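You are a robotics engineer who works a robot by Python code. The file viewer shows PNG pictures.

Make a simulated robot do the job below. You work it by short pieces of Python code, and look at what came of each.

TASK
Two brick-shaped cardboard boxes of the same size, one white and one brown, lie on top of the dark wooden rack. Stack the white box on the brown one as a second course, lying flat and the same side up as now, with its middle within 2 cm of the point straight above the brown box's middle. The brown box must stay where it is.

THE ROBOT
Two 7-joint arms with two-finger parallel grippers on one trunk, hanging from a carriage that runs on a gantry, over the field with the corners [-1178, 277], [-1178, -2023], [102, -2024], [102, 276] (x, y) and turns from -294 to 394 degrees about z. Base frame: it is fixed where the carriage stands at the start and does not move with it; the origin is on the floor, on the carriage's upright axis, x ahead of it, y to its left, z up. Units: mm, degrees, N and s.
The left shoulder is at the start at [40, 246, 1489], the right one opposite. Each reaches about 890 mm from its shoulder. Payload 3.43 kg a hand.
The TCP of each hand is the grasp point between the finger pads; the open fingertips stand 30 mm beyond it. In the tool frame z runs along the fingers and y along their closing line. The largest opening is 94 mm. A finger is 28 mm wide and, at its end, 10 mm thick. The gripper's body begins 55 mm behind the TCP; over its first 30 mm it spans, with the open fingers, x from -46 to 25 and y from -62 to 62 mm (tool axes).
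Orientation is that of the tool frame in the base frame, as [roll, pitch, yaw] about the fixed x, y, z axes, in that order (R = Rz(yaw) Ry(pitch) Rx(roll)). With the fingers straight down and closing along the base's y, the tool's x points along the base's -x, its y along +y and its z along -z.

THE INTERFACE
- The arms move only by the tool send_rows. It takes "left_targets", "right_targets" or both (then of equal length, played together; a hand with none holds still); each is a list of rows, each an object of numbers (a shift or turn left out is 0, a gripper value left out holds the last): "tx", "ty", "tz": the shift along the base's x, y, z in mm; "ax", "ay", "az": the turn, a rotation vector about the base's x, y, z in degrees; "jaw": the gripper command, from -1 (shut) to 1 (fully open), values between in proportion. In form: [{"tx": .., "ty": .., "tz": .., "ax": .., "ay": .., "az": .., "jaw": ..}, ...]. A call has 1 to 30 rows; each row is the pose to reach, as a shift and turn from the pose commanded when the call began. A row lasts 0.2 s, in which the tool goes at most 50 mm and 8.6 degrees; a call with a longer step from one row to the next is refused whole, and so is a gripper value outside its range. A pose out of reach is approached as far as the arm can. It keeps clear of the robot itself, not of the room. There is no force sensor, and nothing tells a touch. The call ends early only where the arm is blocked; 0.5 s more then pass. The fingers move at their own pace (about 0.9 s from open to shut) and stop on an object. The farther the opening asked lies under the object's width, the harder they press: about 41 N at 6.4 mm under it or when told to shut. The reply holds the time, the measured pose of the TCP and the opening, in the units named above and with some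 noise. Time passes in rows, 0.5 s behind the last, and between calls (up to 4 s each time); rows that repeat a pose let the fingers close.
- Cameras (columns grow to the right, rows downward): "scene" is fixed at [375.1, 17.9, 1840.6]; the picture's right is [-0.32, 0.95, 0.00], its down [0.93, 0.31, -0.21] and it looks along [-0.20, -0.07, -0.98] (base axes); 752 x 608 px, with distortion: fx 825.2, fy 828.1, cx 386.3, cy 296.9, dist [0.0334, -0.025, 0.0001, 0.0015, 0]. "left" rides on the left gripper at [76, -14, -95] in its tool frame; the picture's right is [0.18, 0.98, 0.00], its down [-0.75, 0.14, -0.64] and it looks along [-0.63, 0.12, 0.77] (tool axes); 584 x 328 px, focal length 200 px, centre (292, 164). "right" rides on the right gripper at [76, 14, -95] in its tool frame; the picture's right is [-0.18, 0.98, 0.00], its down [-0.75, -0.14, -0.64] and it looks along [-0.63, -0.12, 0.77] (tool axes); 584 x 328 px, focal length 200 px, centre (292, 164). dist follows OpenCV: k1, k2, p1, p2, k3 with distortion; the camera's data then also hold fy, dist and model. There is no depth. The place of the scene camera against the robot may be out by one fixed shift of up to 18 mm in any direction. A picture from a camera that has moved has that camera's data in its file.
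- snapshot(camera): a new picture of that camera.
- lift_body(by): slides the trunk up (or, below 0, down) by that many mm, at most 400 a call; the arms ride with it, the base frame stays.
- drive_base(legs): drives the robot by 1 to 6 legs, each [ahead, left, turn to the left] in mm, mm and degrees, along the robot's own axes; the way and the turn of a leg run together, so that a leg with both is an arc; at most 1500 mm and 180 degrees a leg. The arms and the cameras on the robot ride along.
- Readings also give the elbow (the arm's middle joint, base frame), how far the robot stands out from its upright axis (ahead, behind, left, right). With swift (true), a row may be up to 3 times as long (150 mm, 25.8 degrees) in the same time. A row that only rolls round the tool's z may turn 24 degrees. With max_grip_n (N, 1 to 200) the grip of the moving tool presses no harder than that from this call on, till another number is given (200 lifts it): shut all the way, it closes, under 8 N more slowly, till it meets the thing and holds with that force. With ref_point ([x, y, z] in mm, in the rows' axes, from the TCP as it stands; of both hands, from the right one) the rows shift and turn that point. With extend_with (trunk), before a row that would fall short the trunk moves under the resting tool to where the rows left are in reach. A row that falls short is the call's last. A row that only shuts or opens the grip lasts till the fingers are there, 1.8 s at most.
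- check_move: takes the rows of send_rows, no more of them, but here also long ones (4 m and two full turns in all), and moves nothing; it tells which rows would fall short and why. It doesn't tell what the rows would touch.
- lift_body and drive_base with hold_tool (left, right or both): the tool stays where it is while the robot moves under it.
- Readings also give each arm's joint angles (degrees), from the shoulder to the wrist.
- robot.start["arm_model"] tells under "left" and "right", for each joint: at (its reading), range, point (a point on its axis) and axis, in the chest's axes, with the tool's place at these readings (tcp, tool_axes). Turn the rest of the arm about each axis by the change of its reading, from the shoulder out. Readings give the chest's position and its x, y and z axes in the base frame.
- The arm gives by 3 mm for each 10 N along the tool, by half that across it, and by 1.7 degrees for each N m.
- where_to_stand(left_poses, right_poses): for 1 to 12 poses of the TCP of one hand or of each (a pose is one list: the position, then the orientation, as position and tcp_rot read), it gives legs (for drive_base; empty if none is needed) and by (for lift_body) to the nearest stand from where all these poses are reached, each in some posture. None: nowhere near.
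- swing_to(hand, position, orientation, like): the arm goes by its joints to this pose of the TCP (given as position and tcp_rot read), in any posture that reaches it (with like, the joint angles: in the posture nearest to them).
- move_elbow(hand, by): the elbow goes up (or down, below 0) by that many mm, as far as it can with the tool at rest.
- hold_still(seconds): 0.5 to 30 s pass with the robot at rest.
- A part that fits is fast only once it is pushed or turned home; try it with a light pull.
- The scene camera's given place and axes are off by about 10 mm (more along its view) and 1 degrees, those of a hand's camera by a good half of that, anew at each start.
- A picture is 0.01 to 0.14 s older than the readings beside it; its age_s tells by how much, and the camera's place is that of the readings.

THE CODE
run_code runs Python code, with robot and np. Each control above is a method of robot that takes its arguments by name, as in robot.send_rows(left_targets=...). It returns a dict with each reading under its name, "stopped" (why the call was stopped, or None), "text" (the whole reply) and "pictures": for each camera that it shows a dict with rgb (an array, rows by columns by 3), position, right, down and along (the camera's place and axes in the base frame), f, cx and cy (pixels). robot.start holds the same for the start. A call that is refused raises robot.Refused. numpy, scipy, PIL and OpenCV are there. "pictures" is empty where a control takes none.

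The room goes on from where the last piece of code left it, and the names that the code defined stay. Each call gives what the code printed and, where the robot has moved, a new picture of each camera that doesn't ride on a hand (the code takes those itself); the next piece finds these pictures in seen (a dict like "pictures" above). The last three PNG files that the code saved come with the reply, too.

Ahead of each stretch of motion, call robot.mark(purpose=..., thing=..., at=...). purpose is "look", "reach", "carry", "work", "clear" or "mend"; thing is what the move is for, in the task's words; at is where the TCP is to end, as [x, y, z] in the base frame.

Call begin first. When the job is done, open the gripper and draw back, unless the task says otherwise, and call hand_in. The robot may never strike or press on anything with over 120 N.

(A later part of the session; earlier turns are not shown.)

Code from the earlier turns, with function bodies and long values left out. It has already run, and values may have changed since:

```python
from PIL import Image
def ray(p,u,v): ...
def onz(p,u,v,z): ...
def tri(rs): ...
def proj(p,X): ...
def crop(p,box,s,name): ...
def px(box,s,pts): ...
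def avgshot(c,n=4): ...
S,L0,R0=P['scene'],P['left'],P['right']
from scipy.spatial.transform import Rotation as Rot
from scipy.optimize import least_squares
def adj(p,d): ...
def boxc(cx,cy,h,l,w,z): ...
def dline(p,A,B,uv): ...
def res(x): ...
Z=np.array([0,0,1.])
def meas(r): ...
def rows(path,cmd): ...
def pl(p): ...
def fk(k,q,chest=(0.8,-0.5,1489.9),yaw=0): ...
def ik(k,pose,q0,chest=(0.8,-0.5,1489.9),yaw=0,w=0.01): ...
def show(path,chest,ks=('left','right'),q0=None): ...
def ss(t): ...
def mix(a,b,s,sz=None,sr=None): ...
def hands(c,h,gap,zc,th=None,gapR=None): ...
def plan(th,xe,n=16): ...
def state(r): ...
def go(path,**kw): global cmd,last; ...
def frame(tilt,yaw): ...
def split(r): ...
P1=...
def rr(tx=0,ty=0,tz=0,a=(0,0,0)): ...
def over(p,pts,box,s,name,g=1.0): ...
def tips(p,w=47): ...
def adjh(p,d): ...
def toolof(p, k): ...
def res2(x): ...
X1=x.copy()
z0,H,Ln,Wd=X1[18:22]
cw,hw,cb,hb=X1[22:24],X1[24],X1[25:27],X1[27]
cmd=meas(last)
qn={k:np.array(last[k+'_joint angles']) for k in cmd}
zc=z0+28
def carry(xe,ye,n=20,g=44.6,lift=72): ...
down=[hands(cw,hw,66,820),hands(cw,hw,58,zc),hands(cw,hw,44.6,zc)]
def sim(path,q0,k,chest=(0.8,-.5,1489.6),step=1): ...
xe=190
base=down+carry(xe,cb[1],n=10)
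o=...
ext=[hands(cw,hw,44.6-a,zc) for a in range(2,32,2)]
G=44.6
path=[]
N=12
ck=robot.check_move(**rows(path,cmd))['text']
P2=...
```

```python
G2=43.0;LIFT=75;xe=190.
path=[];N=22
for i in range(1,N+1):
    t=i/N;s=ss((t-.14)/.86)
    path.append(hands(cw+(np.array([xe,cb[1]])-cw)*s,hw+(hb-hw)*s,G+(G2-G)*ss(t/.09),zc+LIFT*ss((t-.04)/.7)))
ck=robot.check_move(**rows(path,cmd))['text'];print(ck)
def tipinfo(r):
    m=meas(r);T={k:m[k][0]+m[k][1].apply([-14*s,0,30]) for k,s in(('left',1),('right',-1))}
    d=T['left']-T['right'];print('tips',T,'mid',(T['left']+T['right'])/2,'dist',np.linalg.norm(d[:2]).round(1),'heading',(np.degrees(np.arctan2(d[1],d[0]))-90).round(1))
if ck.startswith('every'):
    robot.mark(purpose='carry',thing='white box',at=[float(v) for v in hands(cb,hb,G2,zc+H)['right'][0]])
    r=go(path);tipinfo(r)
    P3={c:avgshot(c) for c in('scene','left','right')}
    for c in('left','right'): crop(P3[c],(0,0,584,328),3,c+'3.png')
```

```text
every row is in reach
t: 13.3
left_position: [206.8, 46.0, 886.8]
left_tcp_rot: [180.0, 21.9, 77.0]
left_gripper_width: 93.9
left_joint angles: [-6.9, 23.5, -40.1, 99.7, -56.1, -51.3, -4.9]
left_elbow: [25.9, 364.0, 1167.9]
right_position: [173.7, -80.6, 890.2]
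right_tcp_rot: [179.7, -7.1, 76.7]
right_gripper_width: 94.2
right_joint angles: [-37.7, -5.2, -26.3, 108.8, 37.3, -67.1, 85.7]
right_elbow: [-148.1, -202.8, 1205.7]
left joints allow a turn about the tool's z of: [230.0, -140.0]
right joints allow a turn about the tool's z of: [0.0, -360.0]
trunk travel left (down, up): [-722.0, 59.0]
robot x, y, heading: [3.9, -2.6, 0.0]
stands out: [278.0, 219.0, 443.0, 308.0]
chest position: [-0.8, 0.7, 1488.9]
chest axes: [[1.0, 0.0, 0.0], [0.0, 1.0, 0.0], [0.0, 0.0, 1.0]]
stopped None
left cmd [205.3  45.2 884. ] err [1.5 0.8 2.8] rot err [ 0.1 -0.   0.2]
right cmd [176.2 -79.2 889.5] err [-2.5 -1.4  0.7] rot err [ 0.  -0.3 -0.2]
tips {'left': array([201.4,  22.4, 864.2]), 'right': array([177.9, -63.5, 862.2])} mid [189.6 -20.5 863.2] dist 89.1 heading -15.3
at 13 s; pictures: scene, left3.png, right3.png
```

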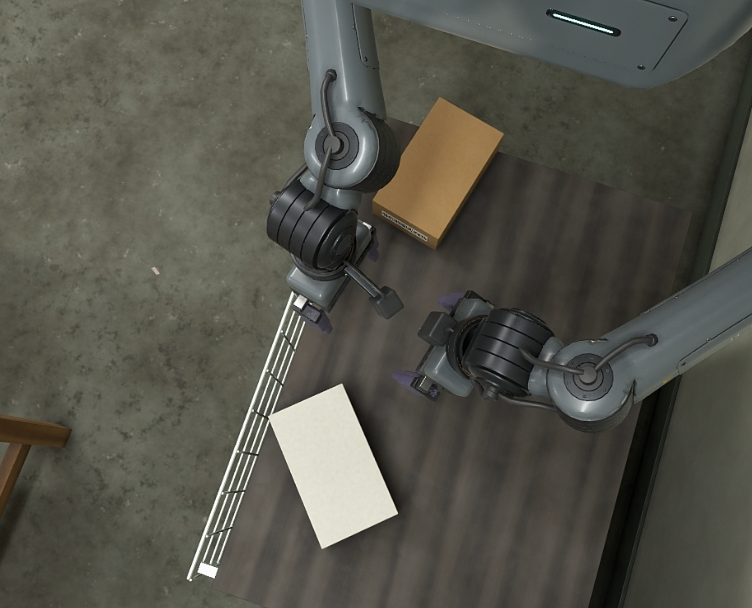

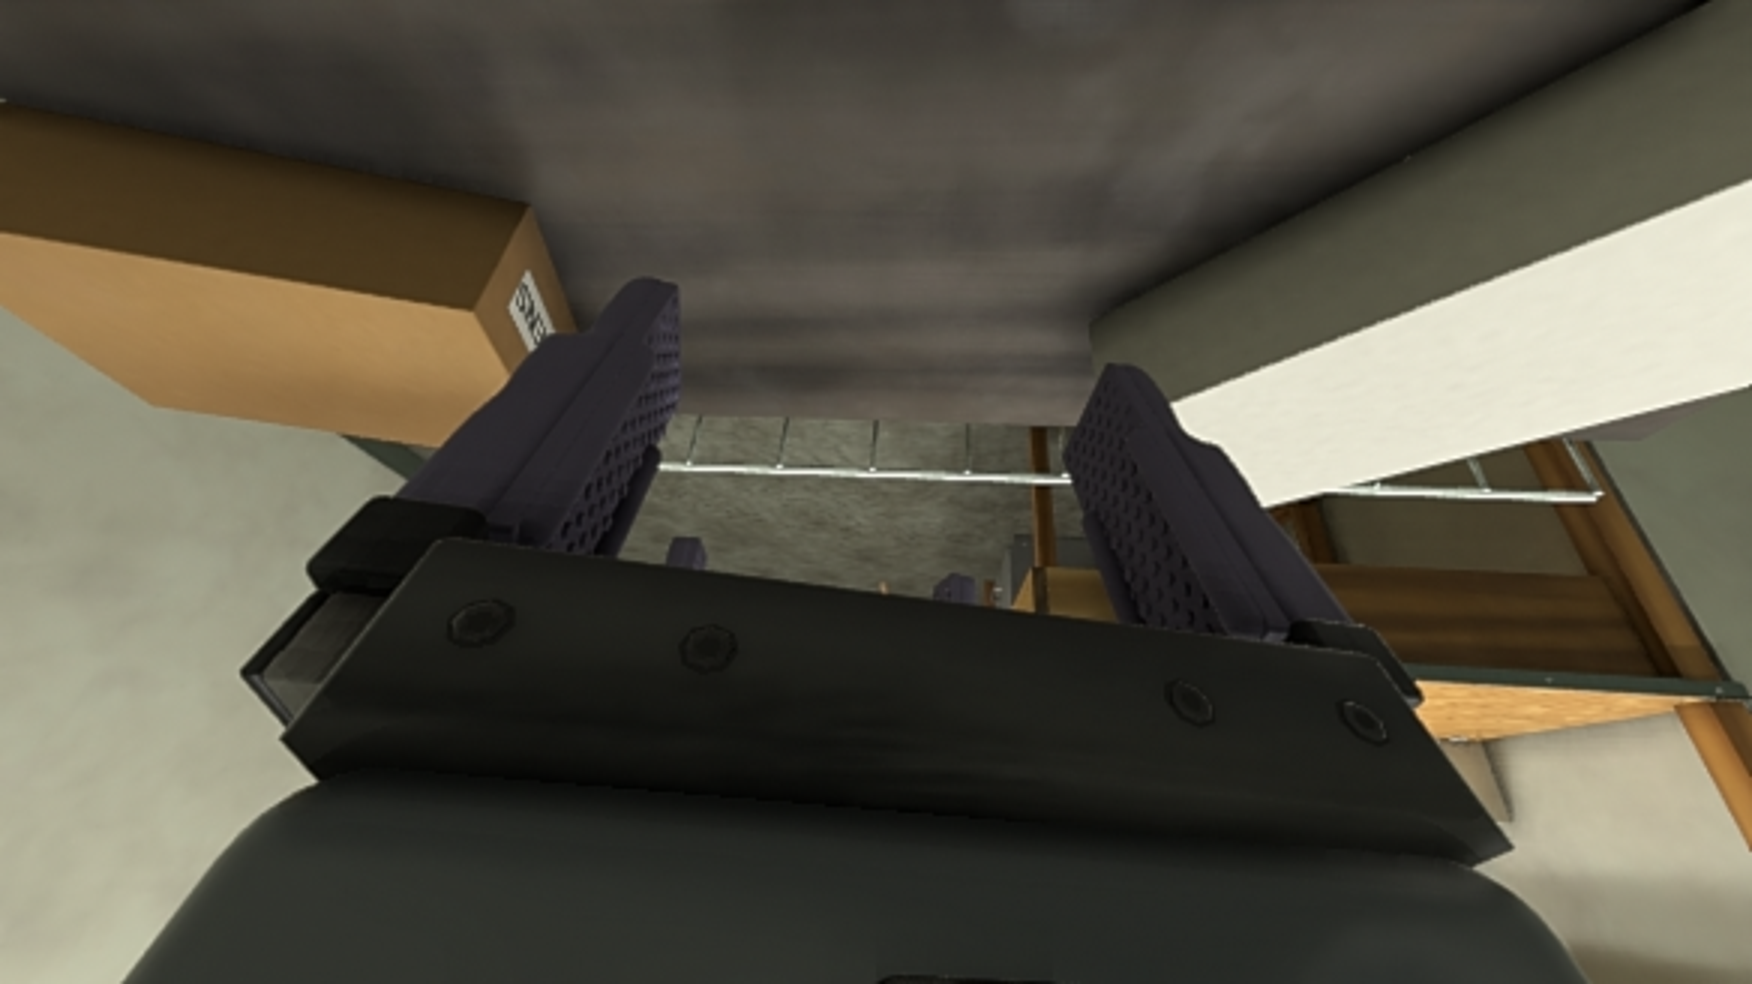

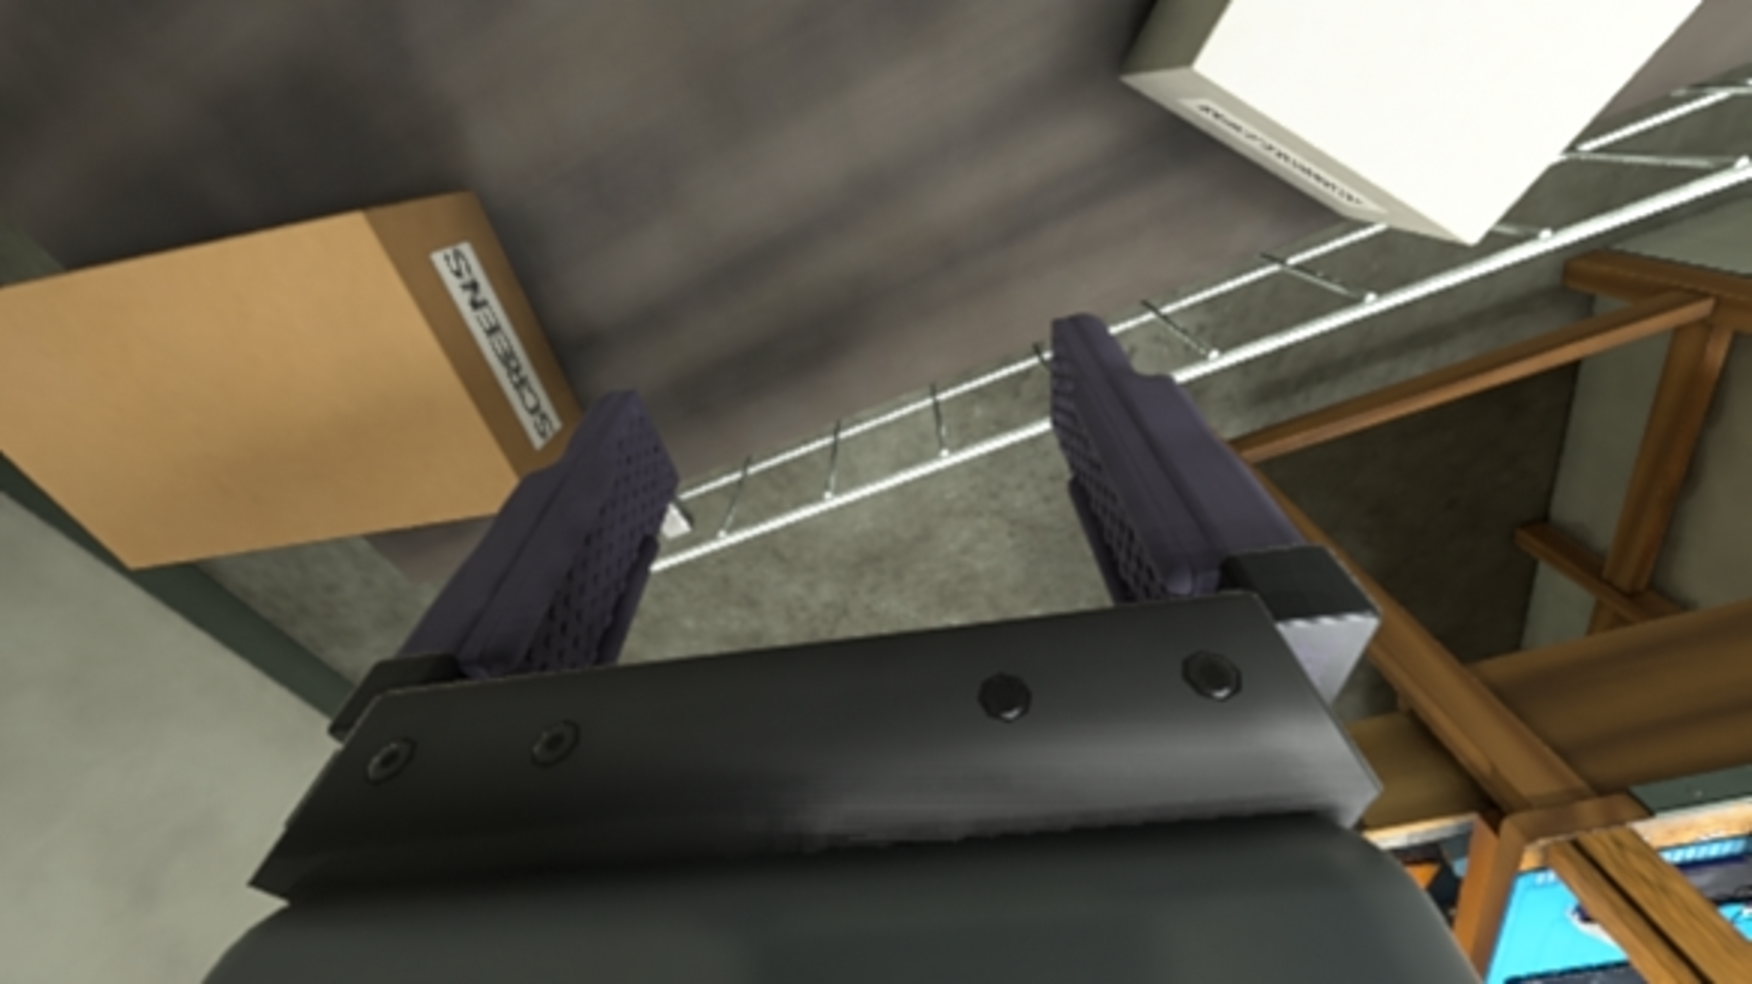

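```python
D={'pre':dict(left=([316.1,34.6,870.6],[180,22.1,140],[-10.6,14.2,-39.7,94.6,-5.2,-55.1,7.1]),right=([464.9,-88.3,876.7],[-179.9,-7,140],[13.2,-10,-11.3,63.1,10.4,-82.3,43.4]),ch=(0.8,-0.5,1489.6)),
'sq':dict(left=([336.6,20,808.3],[179.9,21.3,139.9],[-4.1,8.5,-41.2,76.8,-4,-46.9,5.9]),right=([442.2,-71.3,818.1],[179.7,-6.2,139.9],[13.9,-10.2,-12.4,51.5,4.1,-70.8,51]),ch=(0.3,-0.1,1487.6)),
'end':dict(left=([206.8,46,886.8],[180,21.9,77],[-6.9,23.5,-40.1,99.7,-56.1,-51.3,-4.9]),right=([173.7,-80.6,890.2],[179.7,-7.1,76.7],[-37.7,-5.2,-26.3,108.8,37.3,-67.1,85.7]),ch=(-0.8,0.7,1488.9))}
np.set_printoptions(precision=2)
for k in cmd:
  for n_,d in D.items():
    p,r_,_=fk(k,np.array(d[k][2]),d['ch'])
    rm=Rot.from_euler('xyz',d[k][1],degrees=True)
    print(k,n_,'meas-fk (tool axes)',rm.inv().apply(np.array(d[k][0])-p),(r_.inv()*rm).as_rotvec(degrees=True))
for nm,PP in(('pre',P1),('sq',P2),('end',P3)):
    for k in cmd: print(nm,k,PP[k]['position'],PP[k]['along'].round(4).tolist())
S3=P3['scene']
crop(S3,(240,360,420,570),6,'a.png')
crop(P2['left'],(160,70,420,220),6,'b.png')
```

```text
left pre meas-fk (tool axes) [ 0.78 -0.04  1.05] [ 0.03  0.03 -0.14]
left sq meas-fk (tool axes) [-0.41 -0.06 -0.44] [-0.02 -0.19  0.08]
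left end meas-fk (tool axes) [-0.1   0.85  0.35] [ 0.03 -0.14 -0.08]
right pre meas-fk (tool axes) [0.14 0.11 1.87] [-0.06 -0.04 -0.04]
right sq meas-fk (tool axes) [-0.4   0.42 -1.86] [-0.06 -0.16  0.05]
right end meas-fk (tool axes) [-1.36  0.6   1.4 ] [-0.01 -0.04 -0.01]
pre left [225.9  93.6 930.4] [0.7455, -0.4702, -0.4723]
pre right [424.5 -36.2 980.4] [0.3287, -0.4344, -0.8386]
sq left [246.6  75.3 869.7] [0.7397, -0.4651, -0.4863]
sq right [401.2 -19.2 919.5] [0.3417, -0.4371, -0.8319]
end left [217.1 152.3 945.5] [-0.0815, -0.8751, -0.4772]
end right [202.9 -20.7 995.1] [-0.233, -0.4906, -0.8396]
at 13 s; pictures: a.png, b.png
```

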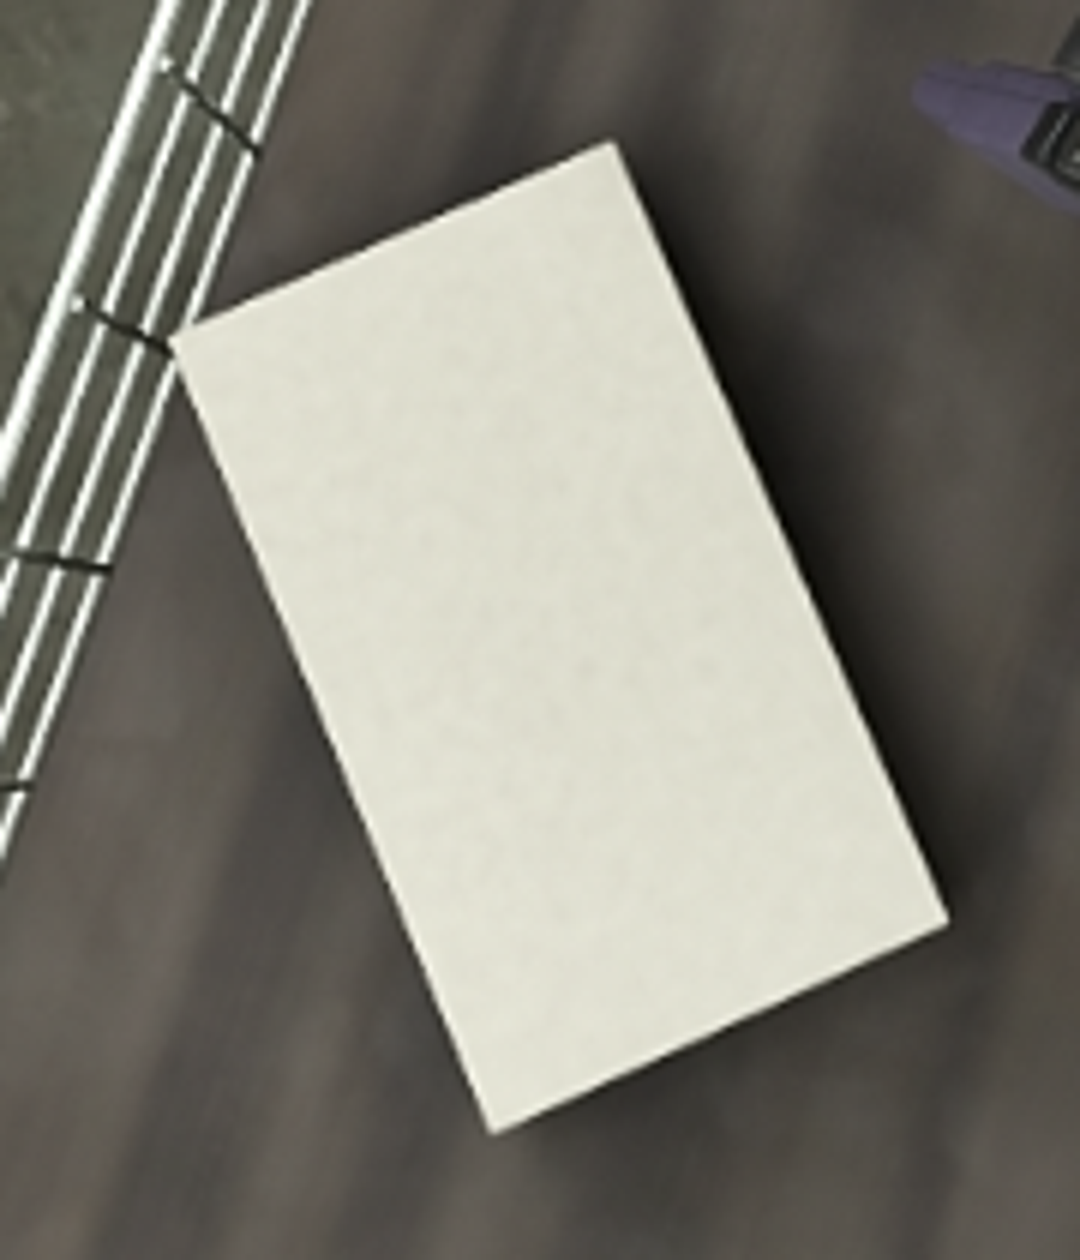

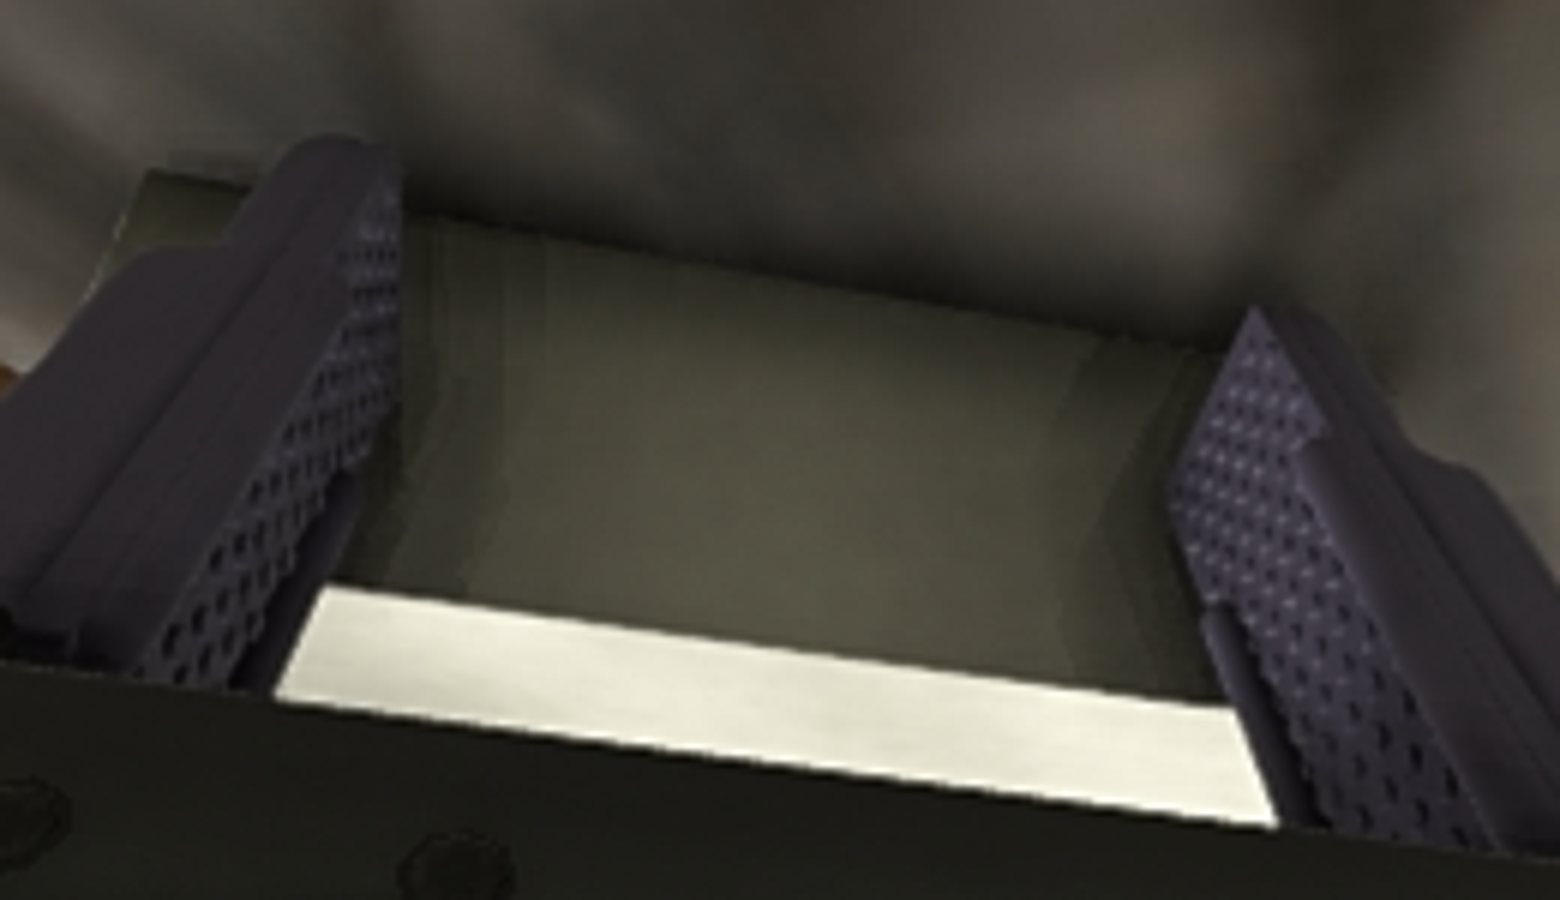

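```python
Sc=adj(S,X1[:6])
W3=px((240,360),6,[(613,140),(950,922),(493,1136),(169,341)])
def fitbox(C,z,x0,order=(0,1,2,3)):
    f=least_squares(lambda x:np.concatenate([proj(Sc,boxc(*x,Ln,Wd,z)[j])-c for j,c in zip(order,C)]),x0);return f.x,f.fun
w,e=fitbox(W3,z0+H,[375,-28,43]);print('white now',w,e)
ch=np.array([0.3,-0.2,1489.2])
for n_,d in D.items():
    T={}
    for k,s in(('left',1),('right',-1)):
        p,r_,_=fk(k,np.array(d[k][2]),ch);T[k]=p+r_.apply([-14*s,0,30])
        pc={'pre':P1,'sq':P2,'end':P3}[n_][k]['position']-r_.apply([76,-14*s,-95])
        print(n_,k,'fk',p,'read',d[k][0],'cam',pc,'tilt',np.degrees(np.arccos(-r_.apply([0,0,1])[2])).round(2))
    print('  fk tip dist',np.linalg.norm((T['left']-T['right'])[:2]).round(2),T['left'][2].round(1),T['right'][2].round(1))
print({k:cmd[k][0] for k in cmd})
```

```text
white now [375.71 -26.43  42.54] [ 0.26  0.24  0.32 -0.08 -0.16 -0.1  -0.42 -0.06]
pre left fk [315.88  34.72 871.46] read [316.1, 34.6, 870.6] cam [316.18  35.94 871.05] tilt 22.13
pre right fk [464.61 -88.31 878.13] read [464.9, -88.3, 876.7] cam [464.16 -88.16 876.84] tilt 7.04
  fk tip dist 151.19 848.9 850.1
sq left fk [336.47  20.09 809.34] read [336.6, 20, 808.3] cam [336.16  18.49 808.46] tilt 21.11
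sq right fk [441.48 -71.33 817.89] read [442.2, -71.3, 818.1] cam [442.21 -71.44 816.61] tilt 6.37
  fk tip dist 98.14 786.4 789.6
end left fk [207.12  45.51 887.38] read [206.8, 46, 886.8] cam [206.88  46.06 885.46] tilt 21.76
end right fk [174.48 -80.22 892.05] read [173.7, -80.6, 890.2] cam [175.1  -79.48 891.32] tilt 7.14
  fk tip dist 88.17 864.7 864.0
{'left': array([205.3 ,  45.17, 883.97]), 'right': array([176.21, -79.25, 889.47])}
at 13 s; pictures: none, as the robot has not moved
```

```python
cw,hw=w[:2],w[2]
cmd={'left':(np.array([206.9,45.9,886.5]),cmd['left'][1]),'right':(np.array([174.4,-80.1,891.2]),cmd['right'][1])}
qn={k:np.array(last[k+'_joint angles']) for k in cmd}
WC=64.
def hands2(c,h,zt,push=0.,out=0.,th=(5,4)):
    a=np.radians(h);u=np.array([np.cos(a),np.sin(a),0]);v=np.array([-np.sin(a),np.cos(a),0]);b=(u+v)/2**.5
    C=np.array([c[0],c[1],zt]);o={}
    for k,s,t in(('left',1,np.radians(th[0])),('right',-1,np.radians(th[1]))):
        z=-s*b*np.sin(t)-Z*np.cos(t);x=b*np.cos(t)-s*Z*np.sin(t);y=np.cross(z,x)
        tip=C+s*(u*(Ln/2-push)+v*Wd/2+b*(out-WC/2))
        o[k]=(tip-30*z+s*14*x,Rot.from_matrix(np.array([x,y,z]).T))
    return o
zt=z0+21
tg=hands2(cw,hw,zt);print({k:tg[k][0] for k in tg})
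N=13;reach=[{k:mix(cmd[k],tg[k],ss(i/N/.72),ss((i/N-.42)/.58),ss(i/N/.72)) for k in cmd} for i in range(1,N+1)]
def carry2(xe,ye,n=20,lift=76,push=4):
    return [hands2(cw+(np.array([xe,ye])-cw)*ss((t-.05)/.95),hw+(hb-hw)*ss((t-.05)/.95),zt+lift*ss(t/.7),push,-2) for t in np.linspace(1/n,1,n)]
def clear(p,c,h):
    a=np.radians(h);Rz=np.array([[np.cos(a),np.sin(a)],[-np.sin(a),np.cos(a)]]);best=1e9
    for k in p:
        for xx in(-14,14):
            for yy in(-57,-47,47,57):
                for zz in(30,10):
                    X=p[k][0]+p[k][1].apply([xx,yy,zz]);l=np.abs(Rz@(X[:2]-c))-[Ln/2,Wd/2]
                    e=np.r_[l,X[2]-z0-H];best=min(best,np.linalg.norm(np.maximum(e,0)) if e.max()>0 else e.max())
    return round(best,1)
print([clear(p,cw,hw) for p in reach])
for k in cmd: sim(reach+carry2(230,cb[1]),qn[k],k,step=3)
print(robot.check_move(**rows(reach+carry2(230,cb[1],16),cmd))['text'])
print(robot.check_move(**rows(reach+carry2(150,cb[1],16),cmd))['text'])
b2=reach[3::3]+carry2(230,cb[1],8)
print(robot.check_move(**rows(b2+[hands2([230,cb[1]],hb,zt+76,4,-2-a) for a in range(2,34,2)],cmd))['text'])
print(robot.check_move(**rows(reach+[hands2(cw,hw,zt,4,-2-a) for a in range(2,34,2)],cmd))['text'])
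```

```text
{'left': array([403.72,  51.88, 808.06]), 'right': array([ 347.72, -104.23,  808.35])}
[np.float64(70.9), np.float64(63.9), np.float64(55.9), np.float64(48.3), np.float64(41.6), np.float64(40.1), np.float64(33.6), np.float64(24.4), np.float64(13.5), np.float64(10.6), np.float64(10.6), np.float64(10.6), np.float64(10.6)]
left 0 [213.  46. 886.] [ -6.  23. -40.  99. -57. -51.  -5.] 0.0 elbow [  30.  360. 1169.]
left 3 [284.  48. 886.] [  2.  17. -38.  91. -62. -58.   1.] 0.0 elbow [  78.  328. 1162.]
left 6 [372.  51. 878.] [ 14.  11. -38.  75. -61. -63.   1.] 0.0 elbow [ 146.  290. 1169.]
left 9 [404.  52. 835.] [ 20.   8. -44.  61. -48. -57.  -7.] 0.0 elbow [ 179.  273. 1180.]
left 12 [404.  52. 808.] [ 22.   7. -48.  54. -42. -52. -11.] 0.0 elbow [ 186.  264. 1183.]
left 15 [398.  47. 817.] [ 21.   7. -48.  57. -44. -54. -10.] 0.0 elbow [ 183.  267. 1181.]
left 18 [388.  43. 838.] [ 21.   9. -48.  63. -51. -57. -11.] 0.0 elbow [ 179.  276. 1180.]
left 21 [370.  35. 862.] [ 20.  10. -48.  69. -60. -59. -12.] 0.0 elbow [ 177.  281. 1180.]
left 24 [348.  24. 880.] [ 21.  10. -50.  73. -68. -61. -14.] 0.0 elbow [ 178.  281. 1180.]
left 27 [325.  12. 884.] [ 21.  10. -54.  75. -71. -61. -19.] 0.0 elbow [ 179.  278. 1180.]
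left 30 [309.   3. 884.] [ 21.   9. -57.  76. -72. -61. -23.] 0.0 elbow [ 179.  274. 1180.]
left 32 [305.   1. 884.] [ 21.   9. -58.  76. -72. -61. -24.] 0.0 elbow [ 179.  273. 1180.]
right 0 [180. -81. 891.] [-36.  -5. -26. 108.  38. -68.  85.] 0.0 elbow [-137. -204. 1203.]
right 3 [242. -90. 891.] [-26.  -4. -26. 103.  38. -75.  84.] 0.0 elbow [ -82. -210. 1174.]
right 6 [ 320. -100.  882.] [-14.  -6. -21.  93.  33. -79.  81.] 0.0 elbow [ -12. -201. 1157.]
right 9 [ 348. -104.  837.] [ -9. -10. -14.  80.  26. -72.  80.] 0.0 elbow [  21. -180. 1157.]
right 12 [ 348. -104.  808.] [ -7. -12. -10.  74.  23. -66.  80.] 0.0 elbow [  32. -172. 1158.]
right 15 [344. -99. 817.] [ -8. -12. -12.  76.  25. -68.  81.] 0.0 elbow [  25. -171. 1158.]
right 18 [314. -93. 838.] [-14. -12. -16.  84.  32. -69.  84.] 0.0 elbow [  -9. -170. 1162.]
right 21 [270. -83. 862.] [-21. -11. -21.  93.  43. -69.  88.] 0.0 elbow [ -51. -169. 1171.]
right 24 [224. -69. 880.] [-28. -13. -25.  99.  53. -64.  93.] 0.0 elbow [ -90. -157. 1189.]
right 27 [185. -54. 884.] [-36. -17. -26. 102.  54. -57. 101.] 0.0 elbow [-123. -135. 1213.]
right 30 [161. -43. 884.] [-40. -20. -26. 102.  53. -52. 107.] 0.0 elbow [-141. -120. 1231.]
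right 32 [156. -41. 884.] [-41. -20. -26. 102.  53. -51. 109.] 0.0 elbow [-144. -117. 1235.]
every row is in reach
every row is in reach
every row is in reach
every row is in reach
at 13 s; pictures: scene
```

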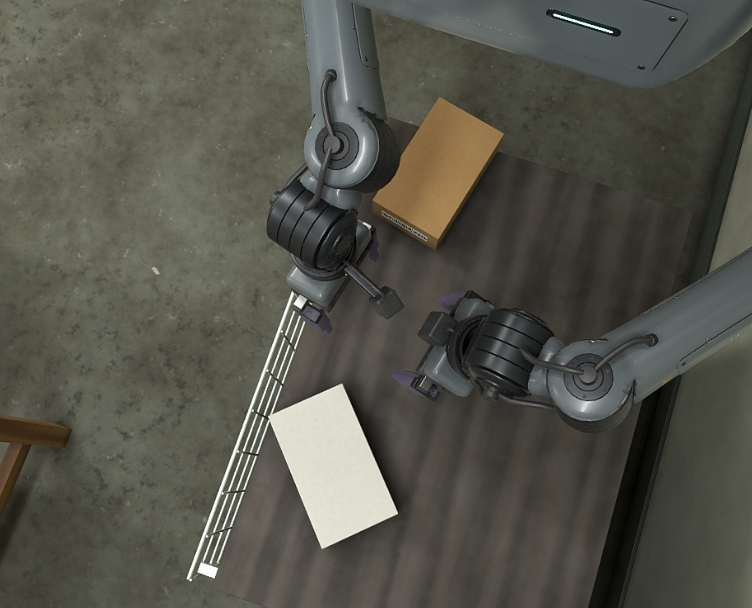

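```python
def jw(w_): return float(2*w_/94-1)
def go(path,jaws=None,**kw):
    global cmd,last
    R_=rows(path,cmd)
    if jaws is not None:
        for k in R_:
            for r_,j in zip(R_[k],jaws):
                if j is not None: r_['jaw']=jw(j)
    last=robot.send_rows(**R_,**kw)
    cmd=dict(path[-1]) if not last['stopped'] else meas(last)
    print(last['text']);print('stopped',last['stopped']);state(last)
    return last
path=reach+[hands2(cw,hw,zt,p_) for p_ in(0.5,1.5,3,4,4)]
jaws=[None]*11+[80,70,63,56,50,50,50]
robot.mark(purpose='mend',thing='white box',at=[float(v) for v in path[-1]['right'][0]])
r=go(path,jaws)
def defl(r,c,h):
    m=meas(r);a=np.radians(h);u=np.array([np.cos(a),np.sin(a),0]);v=np.array([-np.sin(a),np.cos(a),0])
    for k in cmd:
        p,r_,_=fk(k,np.array(r[k+'_joint angles']),np.array(r['chest position']))
        e=(m[k][0]+p)/2-cmd[k][0]
        print(k,'give u,v,z',np.array([e@u,e@v,e[2]]),'tool axes',cmd[k][1].inv().apply(e),'rot (tool)',(cmd[k][1].inv()*m[k][1]).as_rotvec(degrees=True),'width',r[k+'_gripper_width'])
defl(r,cw,hw)
P4={c:avgshot(c) for c in('scene','left','right')}
for c in('left','right'): crop(P4[c],(0,0,584,328),3,c+'4.png')
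```

```text
t: 18.2
left_position: [403.5, 58.2, 808.2]
left_tcp_rot: [179.4, 3.6, 88.9]
left_gripper_width: 51.2
left_joint angles: [21.6, 7.7, -48.5, 54.7, -41.4, -53.4, -9.2]
left_elbow: [183.8, 269.1, 1180.1]
right_position: [347.2, -108.3, 807.3]
right_tcp_rot: [-179.4, -2.9, 87.2]
right_gripper_width: 51.2
right_joint angles: [-6.4, -10.1, -11.8, 73.5, 21.7, -67.7, 83.3]
right_elbow: [31.2, -180.4, 1158.6]
left joints allow a turn about the tool's z of: [240.0, -140.0]
right joints allow a turn about the tool's z of: [0.0, -360.0]
trunk travel left (down, up): [-722.0, 59.0]
robot x, y, heading: [3.9, -2.6, 0.0]
stands out: [451.0, 94.0, 352.0, 313.0]
chest position: [-0.8, 0.6, 1489.1]
chest axes: [[1.0, 0.0, 0.0], [0.0, 1.0, -0.0001], [0.0, 0.0001, 1.0]]
stopped None
left cmd [400.78  49.18 808.06] err [2.72 9.02 0.14] rot err [ 1.38 -0.64  1.4 ]
right cmd [ 350.66 -101.53  808.35] err [-3.46 -6.77 -1.05] rot err [-1.07  0.65 -0.31]
left give u,v,z [ 7.9   5.83 -0.3 ] tool axes [ 9.7   1.46 -0.55] rot (tool) [-0.7   1.41 -1.35] width 51.2
right give u,v,z [-7.34 -2.15 -0.97] tool axes [-6.76 -3.67  0.5 ] rot (tool) [ 0.58 -1.1   0.35] width 51.2
at 18 s; pictures: scene, left4.png, right4.png
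```

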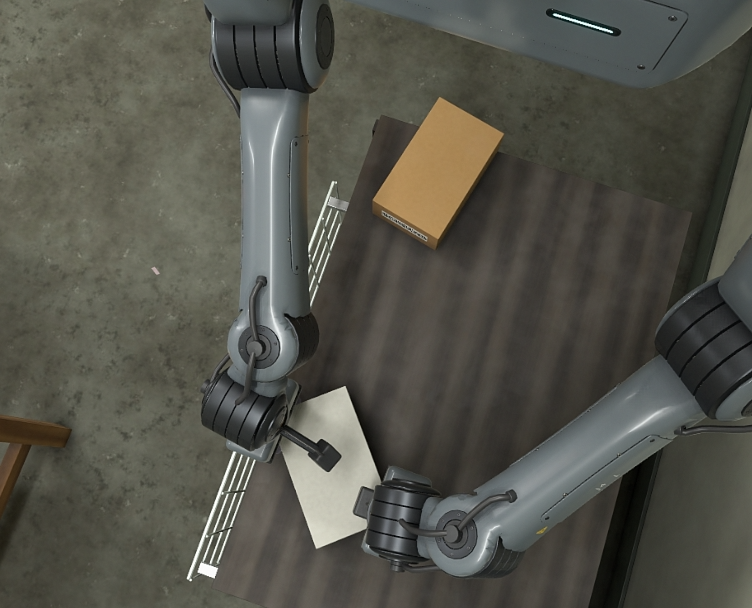

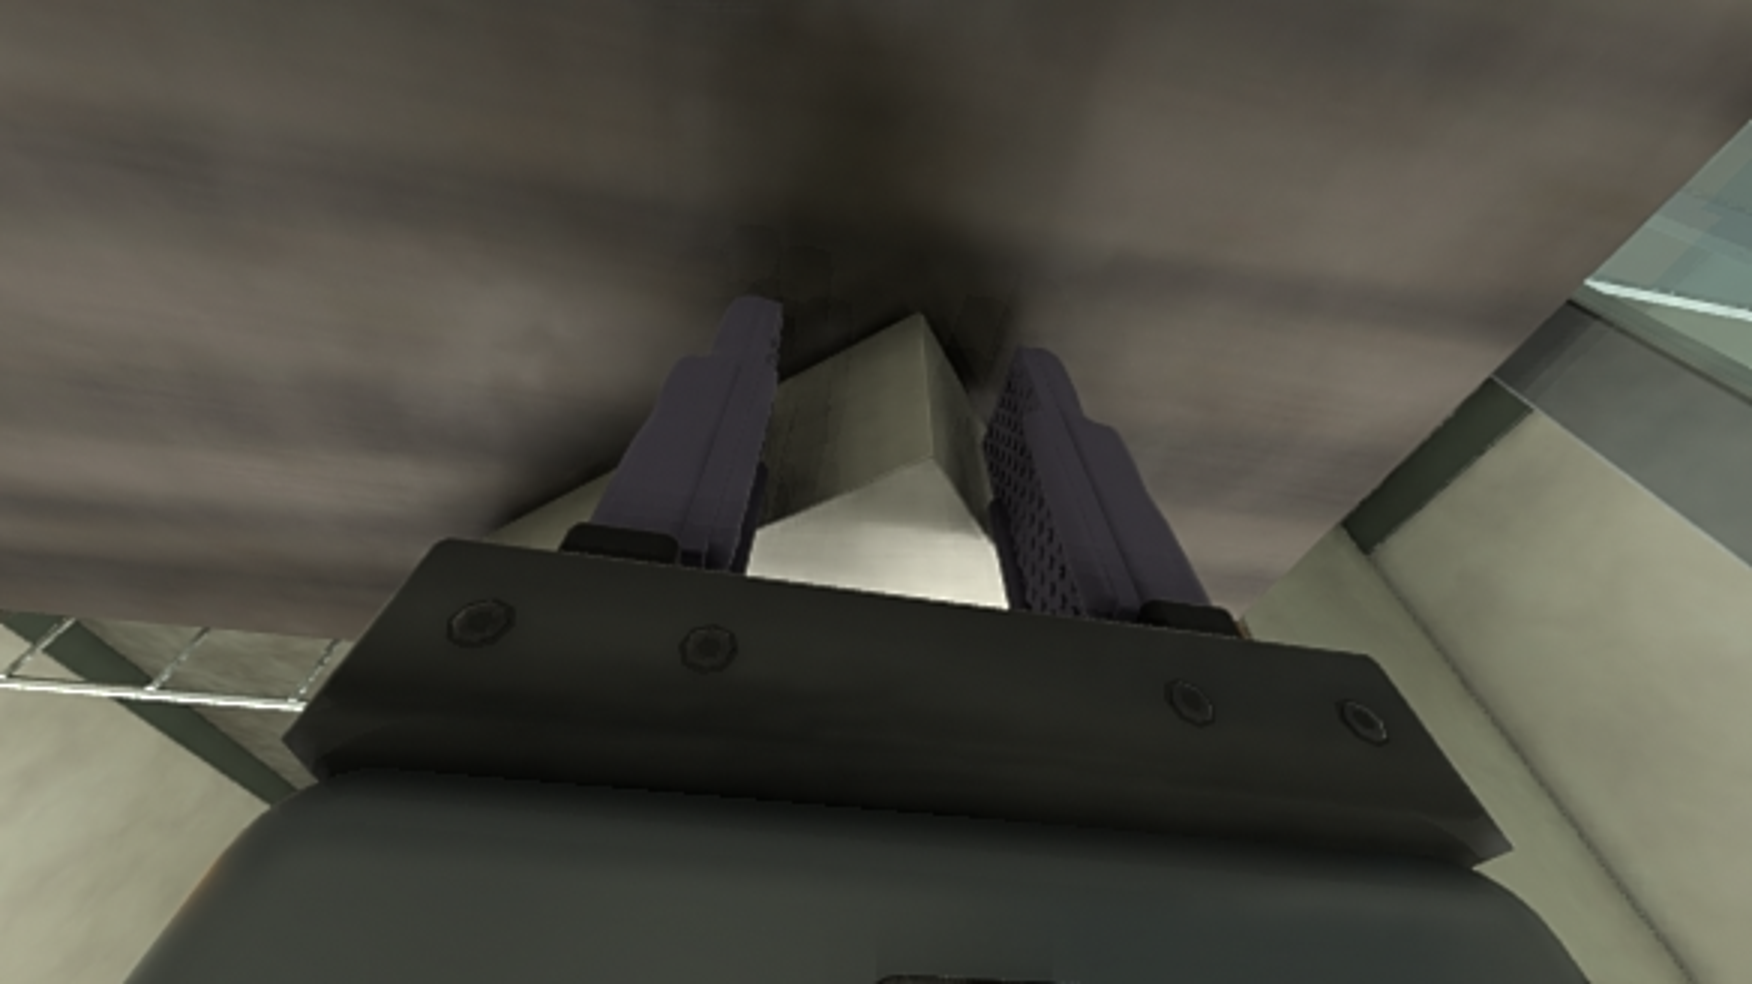

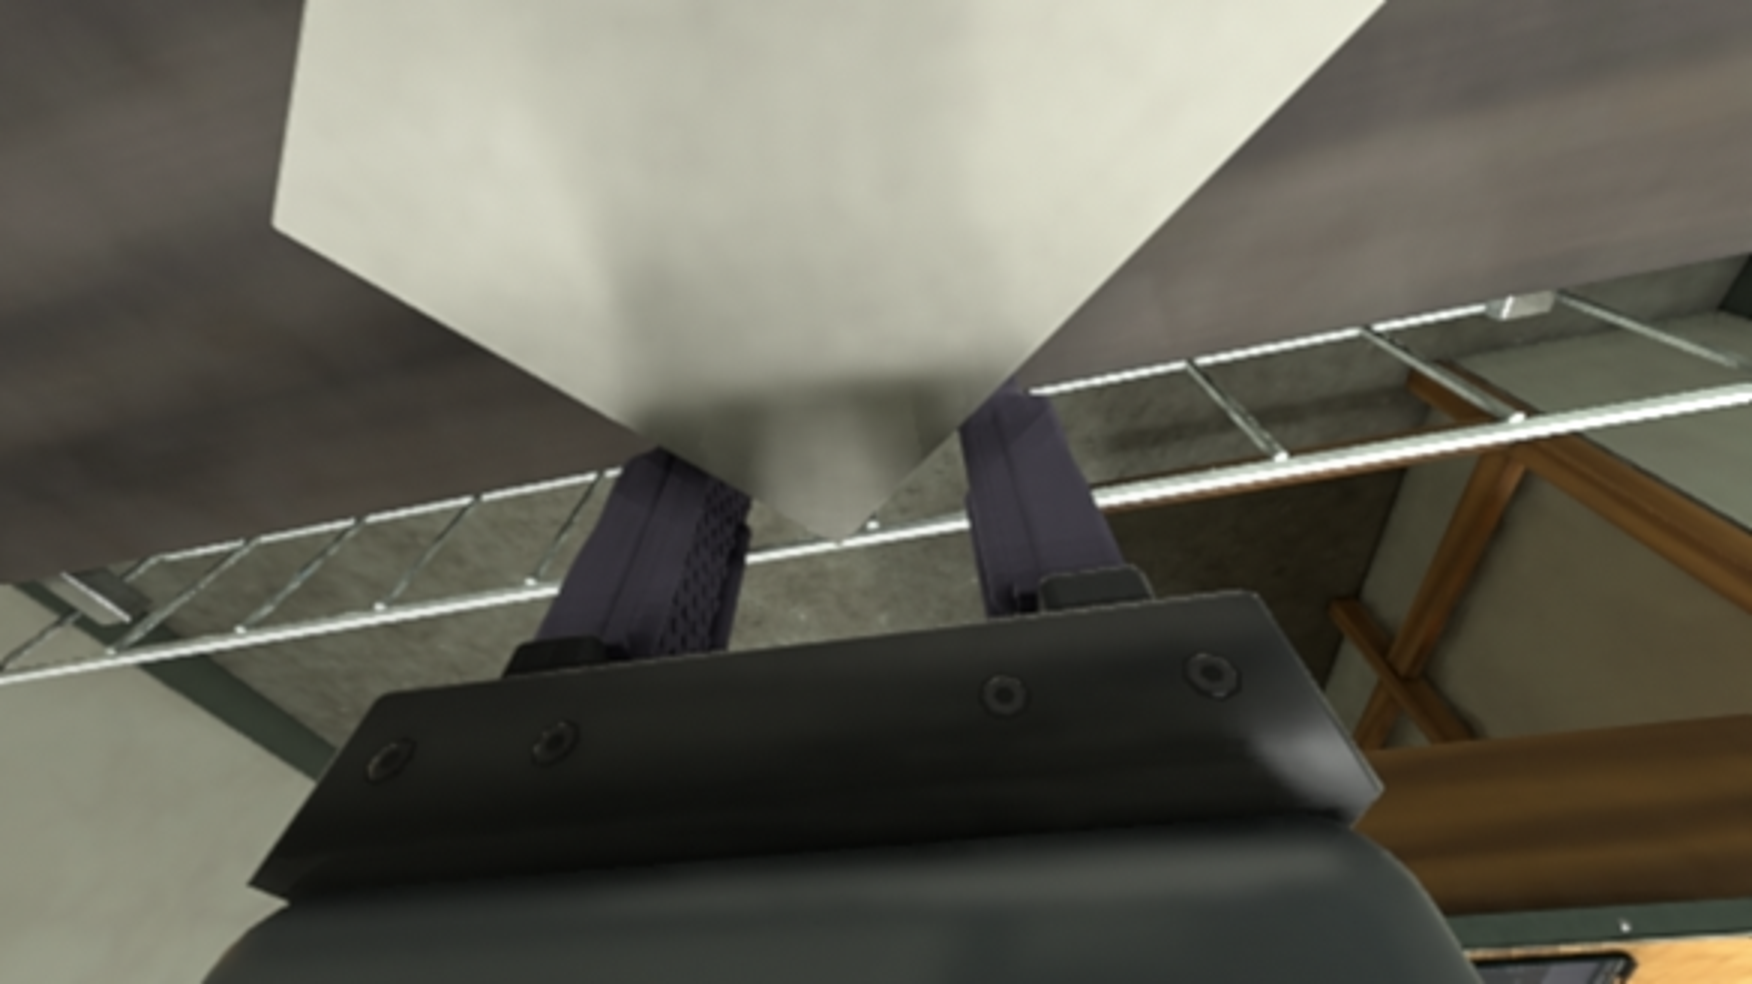

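```python
PU,OUT=6.7,-3.6
path=[]
for i in range(1,8):
    s=ss(i/3);path.append(hands2(cw,hw,zt+20*ss((i-2.5)/4.5),4+(PU-4)*s,OUT*s))
ck=robot.check_move(**rows(path,cmd))['text'];print(ck)
robot.mark(purpose='carry',thing='white box',at=[float(v) for v in hands2(cb,hb,zt+H)['right'][0]])
r=go(path);defl(r,cw,hw)
P5={c:avgshot(c) for c in('scene','left','right')}
a=np.hstack([P4['left']['rgb'][70:230,190:400],P5['left']['rgb'][70:230,190:400]])
Image.fromarray((255*(a/255)**.7).astype(np.uint8)).resize((1680,640),Image.BICUBIC).save('a.png')
a=np.vstack([P4['right']['rgb'][0:220,40:540],P5['right']['rgb'][0:220,40:540]])
Image.fromarray(a).resize((1500,1320),Image.BICUBIC).save('b.png')
```

```text
every row is in reach
t: 20.2
left_position: [399.8, 51.8, 825.5]
left_tcp_rot: [179.6, 3.6, 87.8]
left_gripper_width: 51.7
left_joint angles: [20.8, 8.1, -47.2, 59.1, -45.1, -56.6, -7.1]
left_elbow: [180.5, 273.1, 1180.1]
right_position: [347.8, -102.0, 826.4]
right_tcp_rot: [-179.2, -3.2, 88.5]
right_gripper_width: 93.8
right_joint angles: [-7.0, -8.4, -15.0, 77.6, 20.9, -71.4, 85.5]
right_elbow: [27.4, -187.9, 1153.4]
left joints allow a turn about the tool's z of: [240.0, -140.0]
right joints allow a turn about the tool's z of: [10.0, -360.0]
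trunk travel left (down, up): [-722.0, 59.0]
robot x, y, heading: [3.9, -2.6, 0.0]
stands out: [449.0, 94.0, 355.0, 311.0]
chest position: [-0.9, 0.7, 1489.2]
chest axes: [[1.0, 0.0, -0.0001], [0.0, 1.0, 0.0], [0.0001, 0.0, 1.0]]
stopped None
left cmd [398.63  43.76 828.06] err [ 1.17  8.04 -2.56] rot err [ 1.38 -0.46  0.29]
right cmd [352.81 -96.11 828.35] err [-5.01 -5.89 -1.95] rot err [-0.77  0.83  1.01]
left give u,v,z [ 5.76  5.54 -2.7 ] tool axes [8.2  0.15 2.  ] rot (tool) [-0.42  1.4  -0.25] width 51.7
right give u,v,z [-6.7  -0.94 -1.56] tool axes [-5.5  -4.07  1.18] rot (tool) [ 0.86 -0.81 -0.95] width 93.8
at 21 s; pictures: scene, a.png, b.png
```

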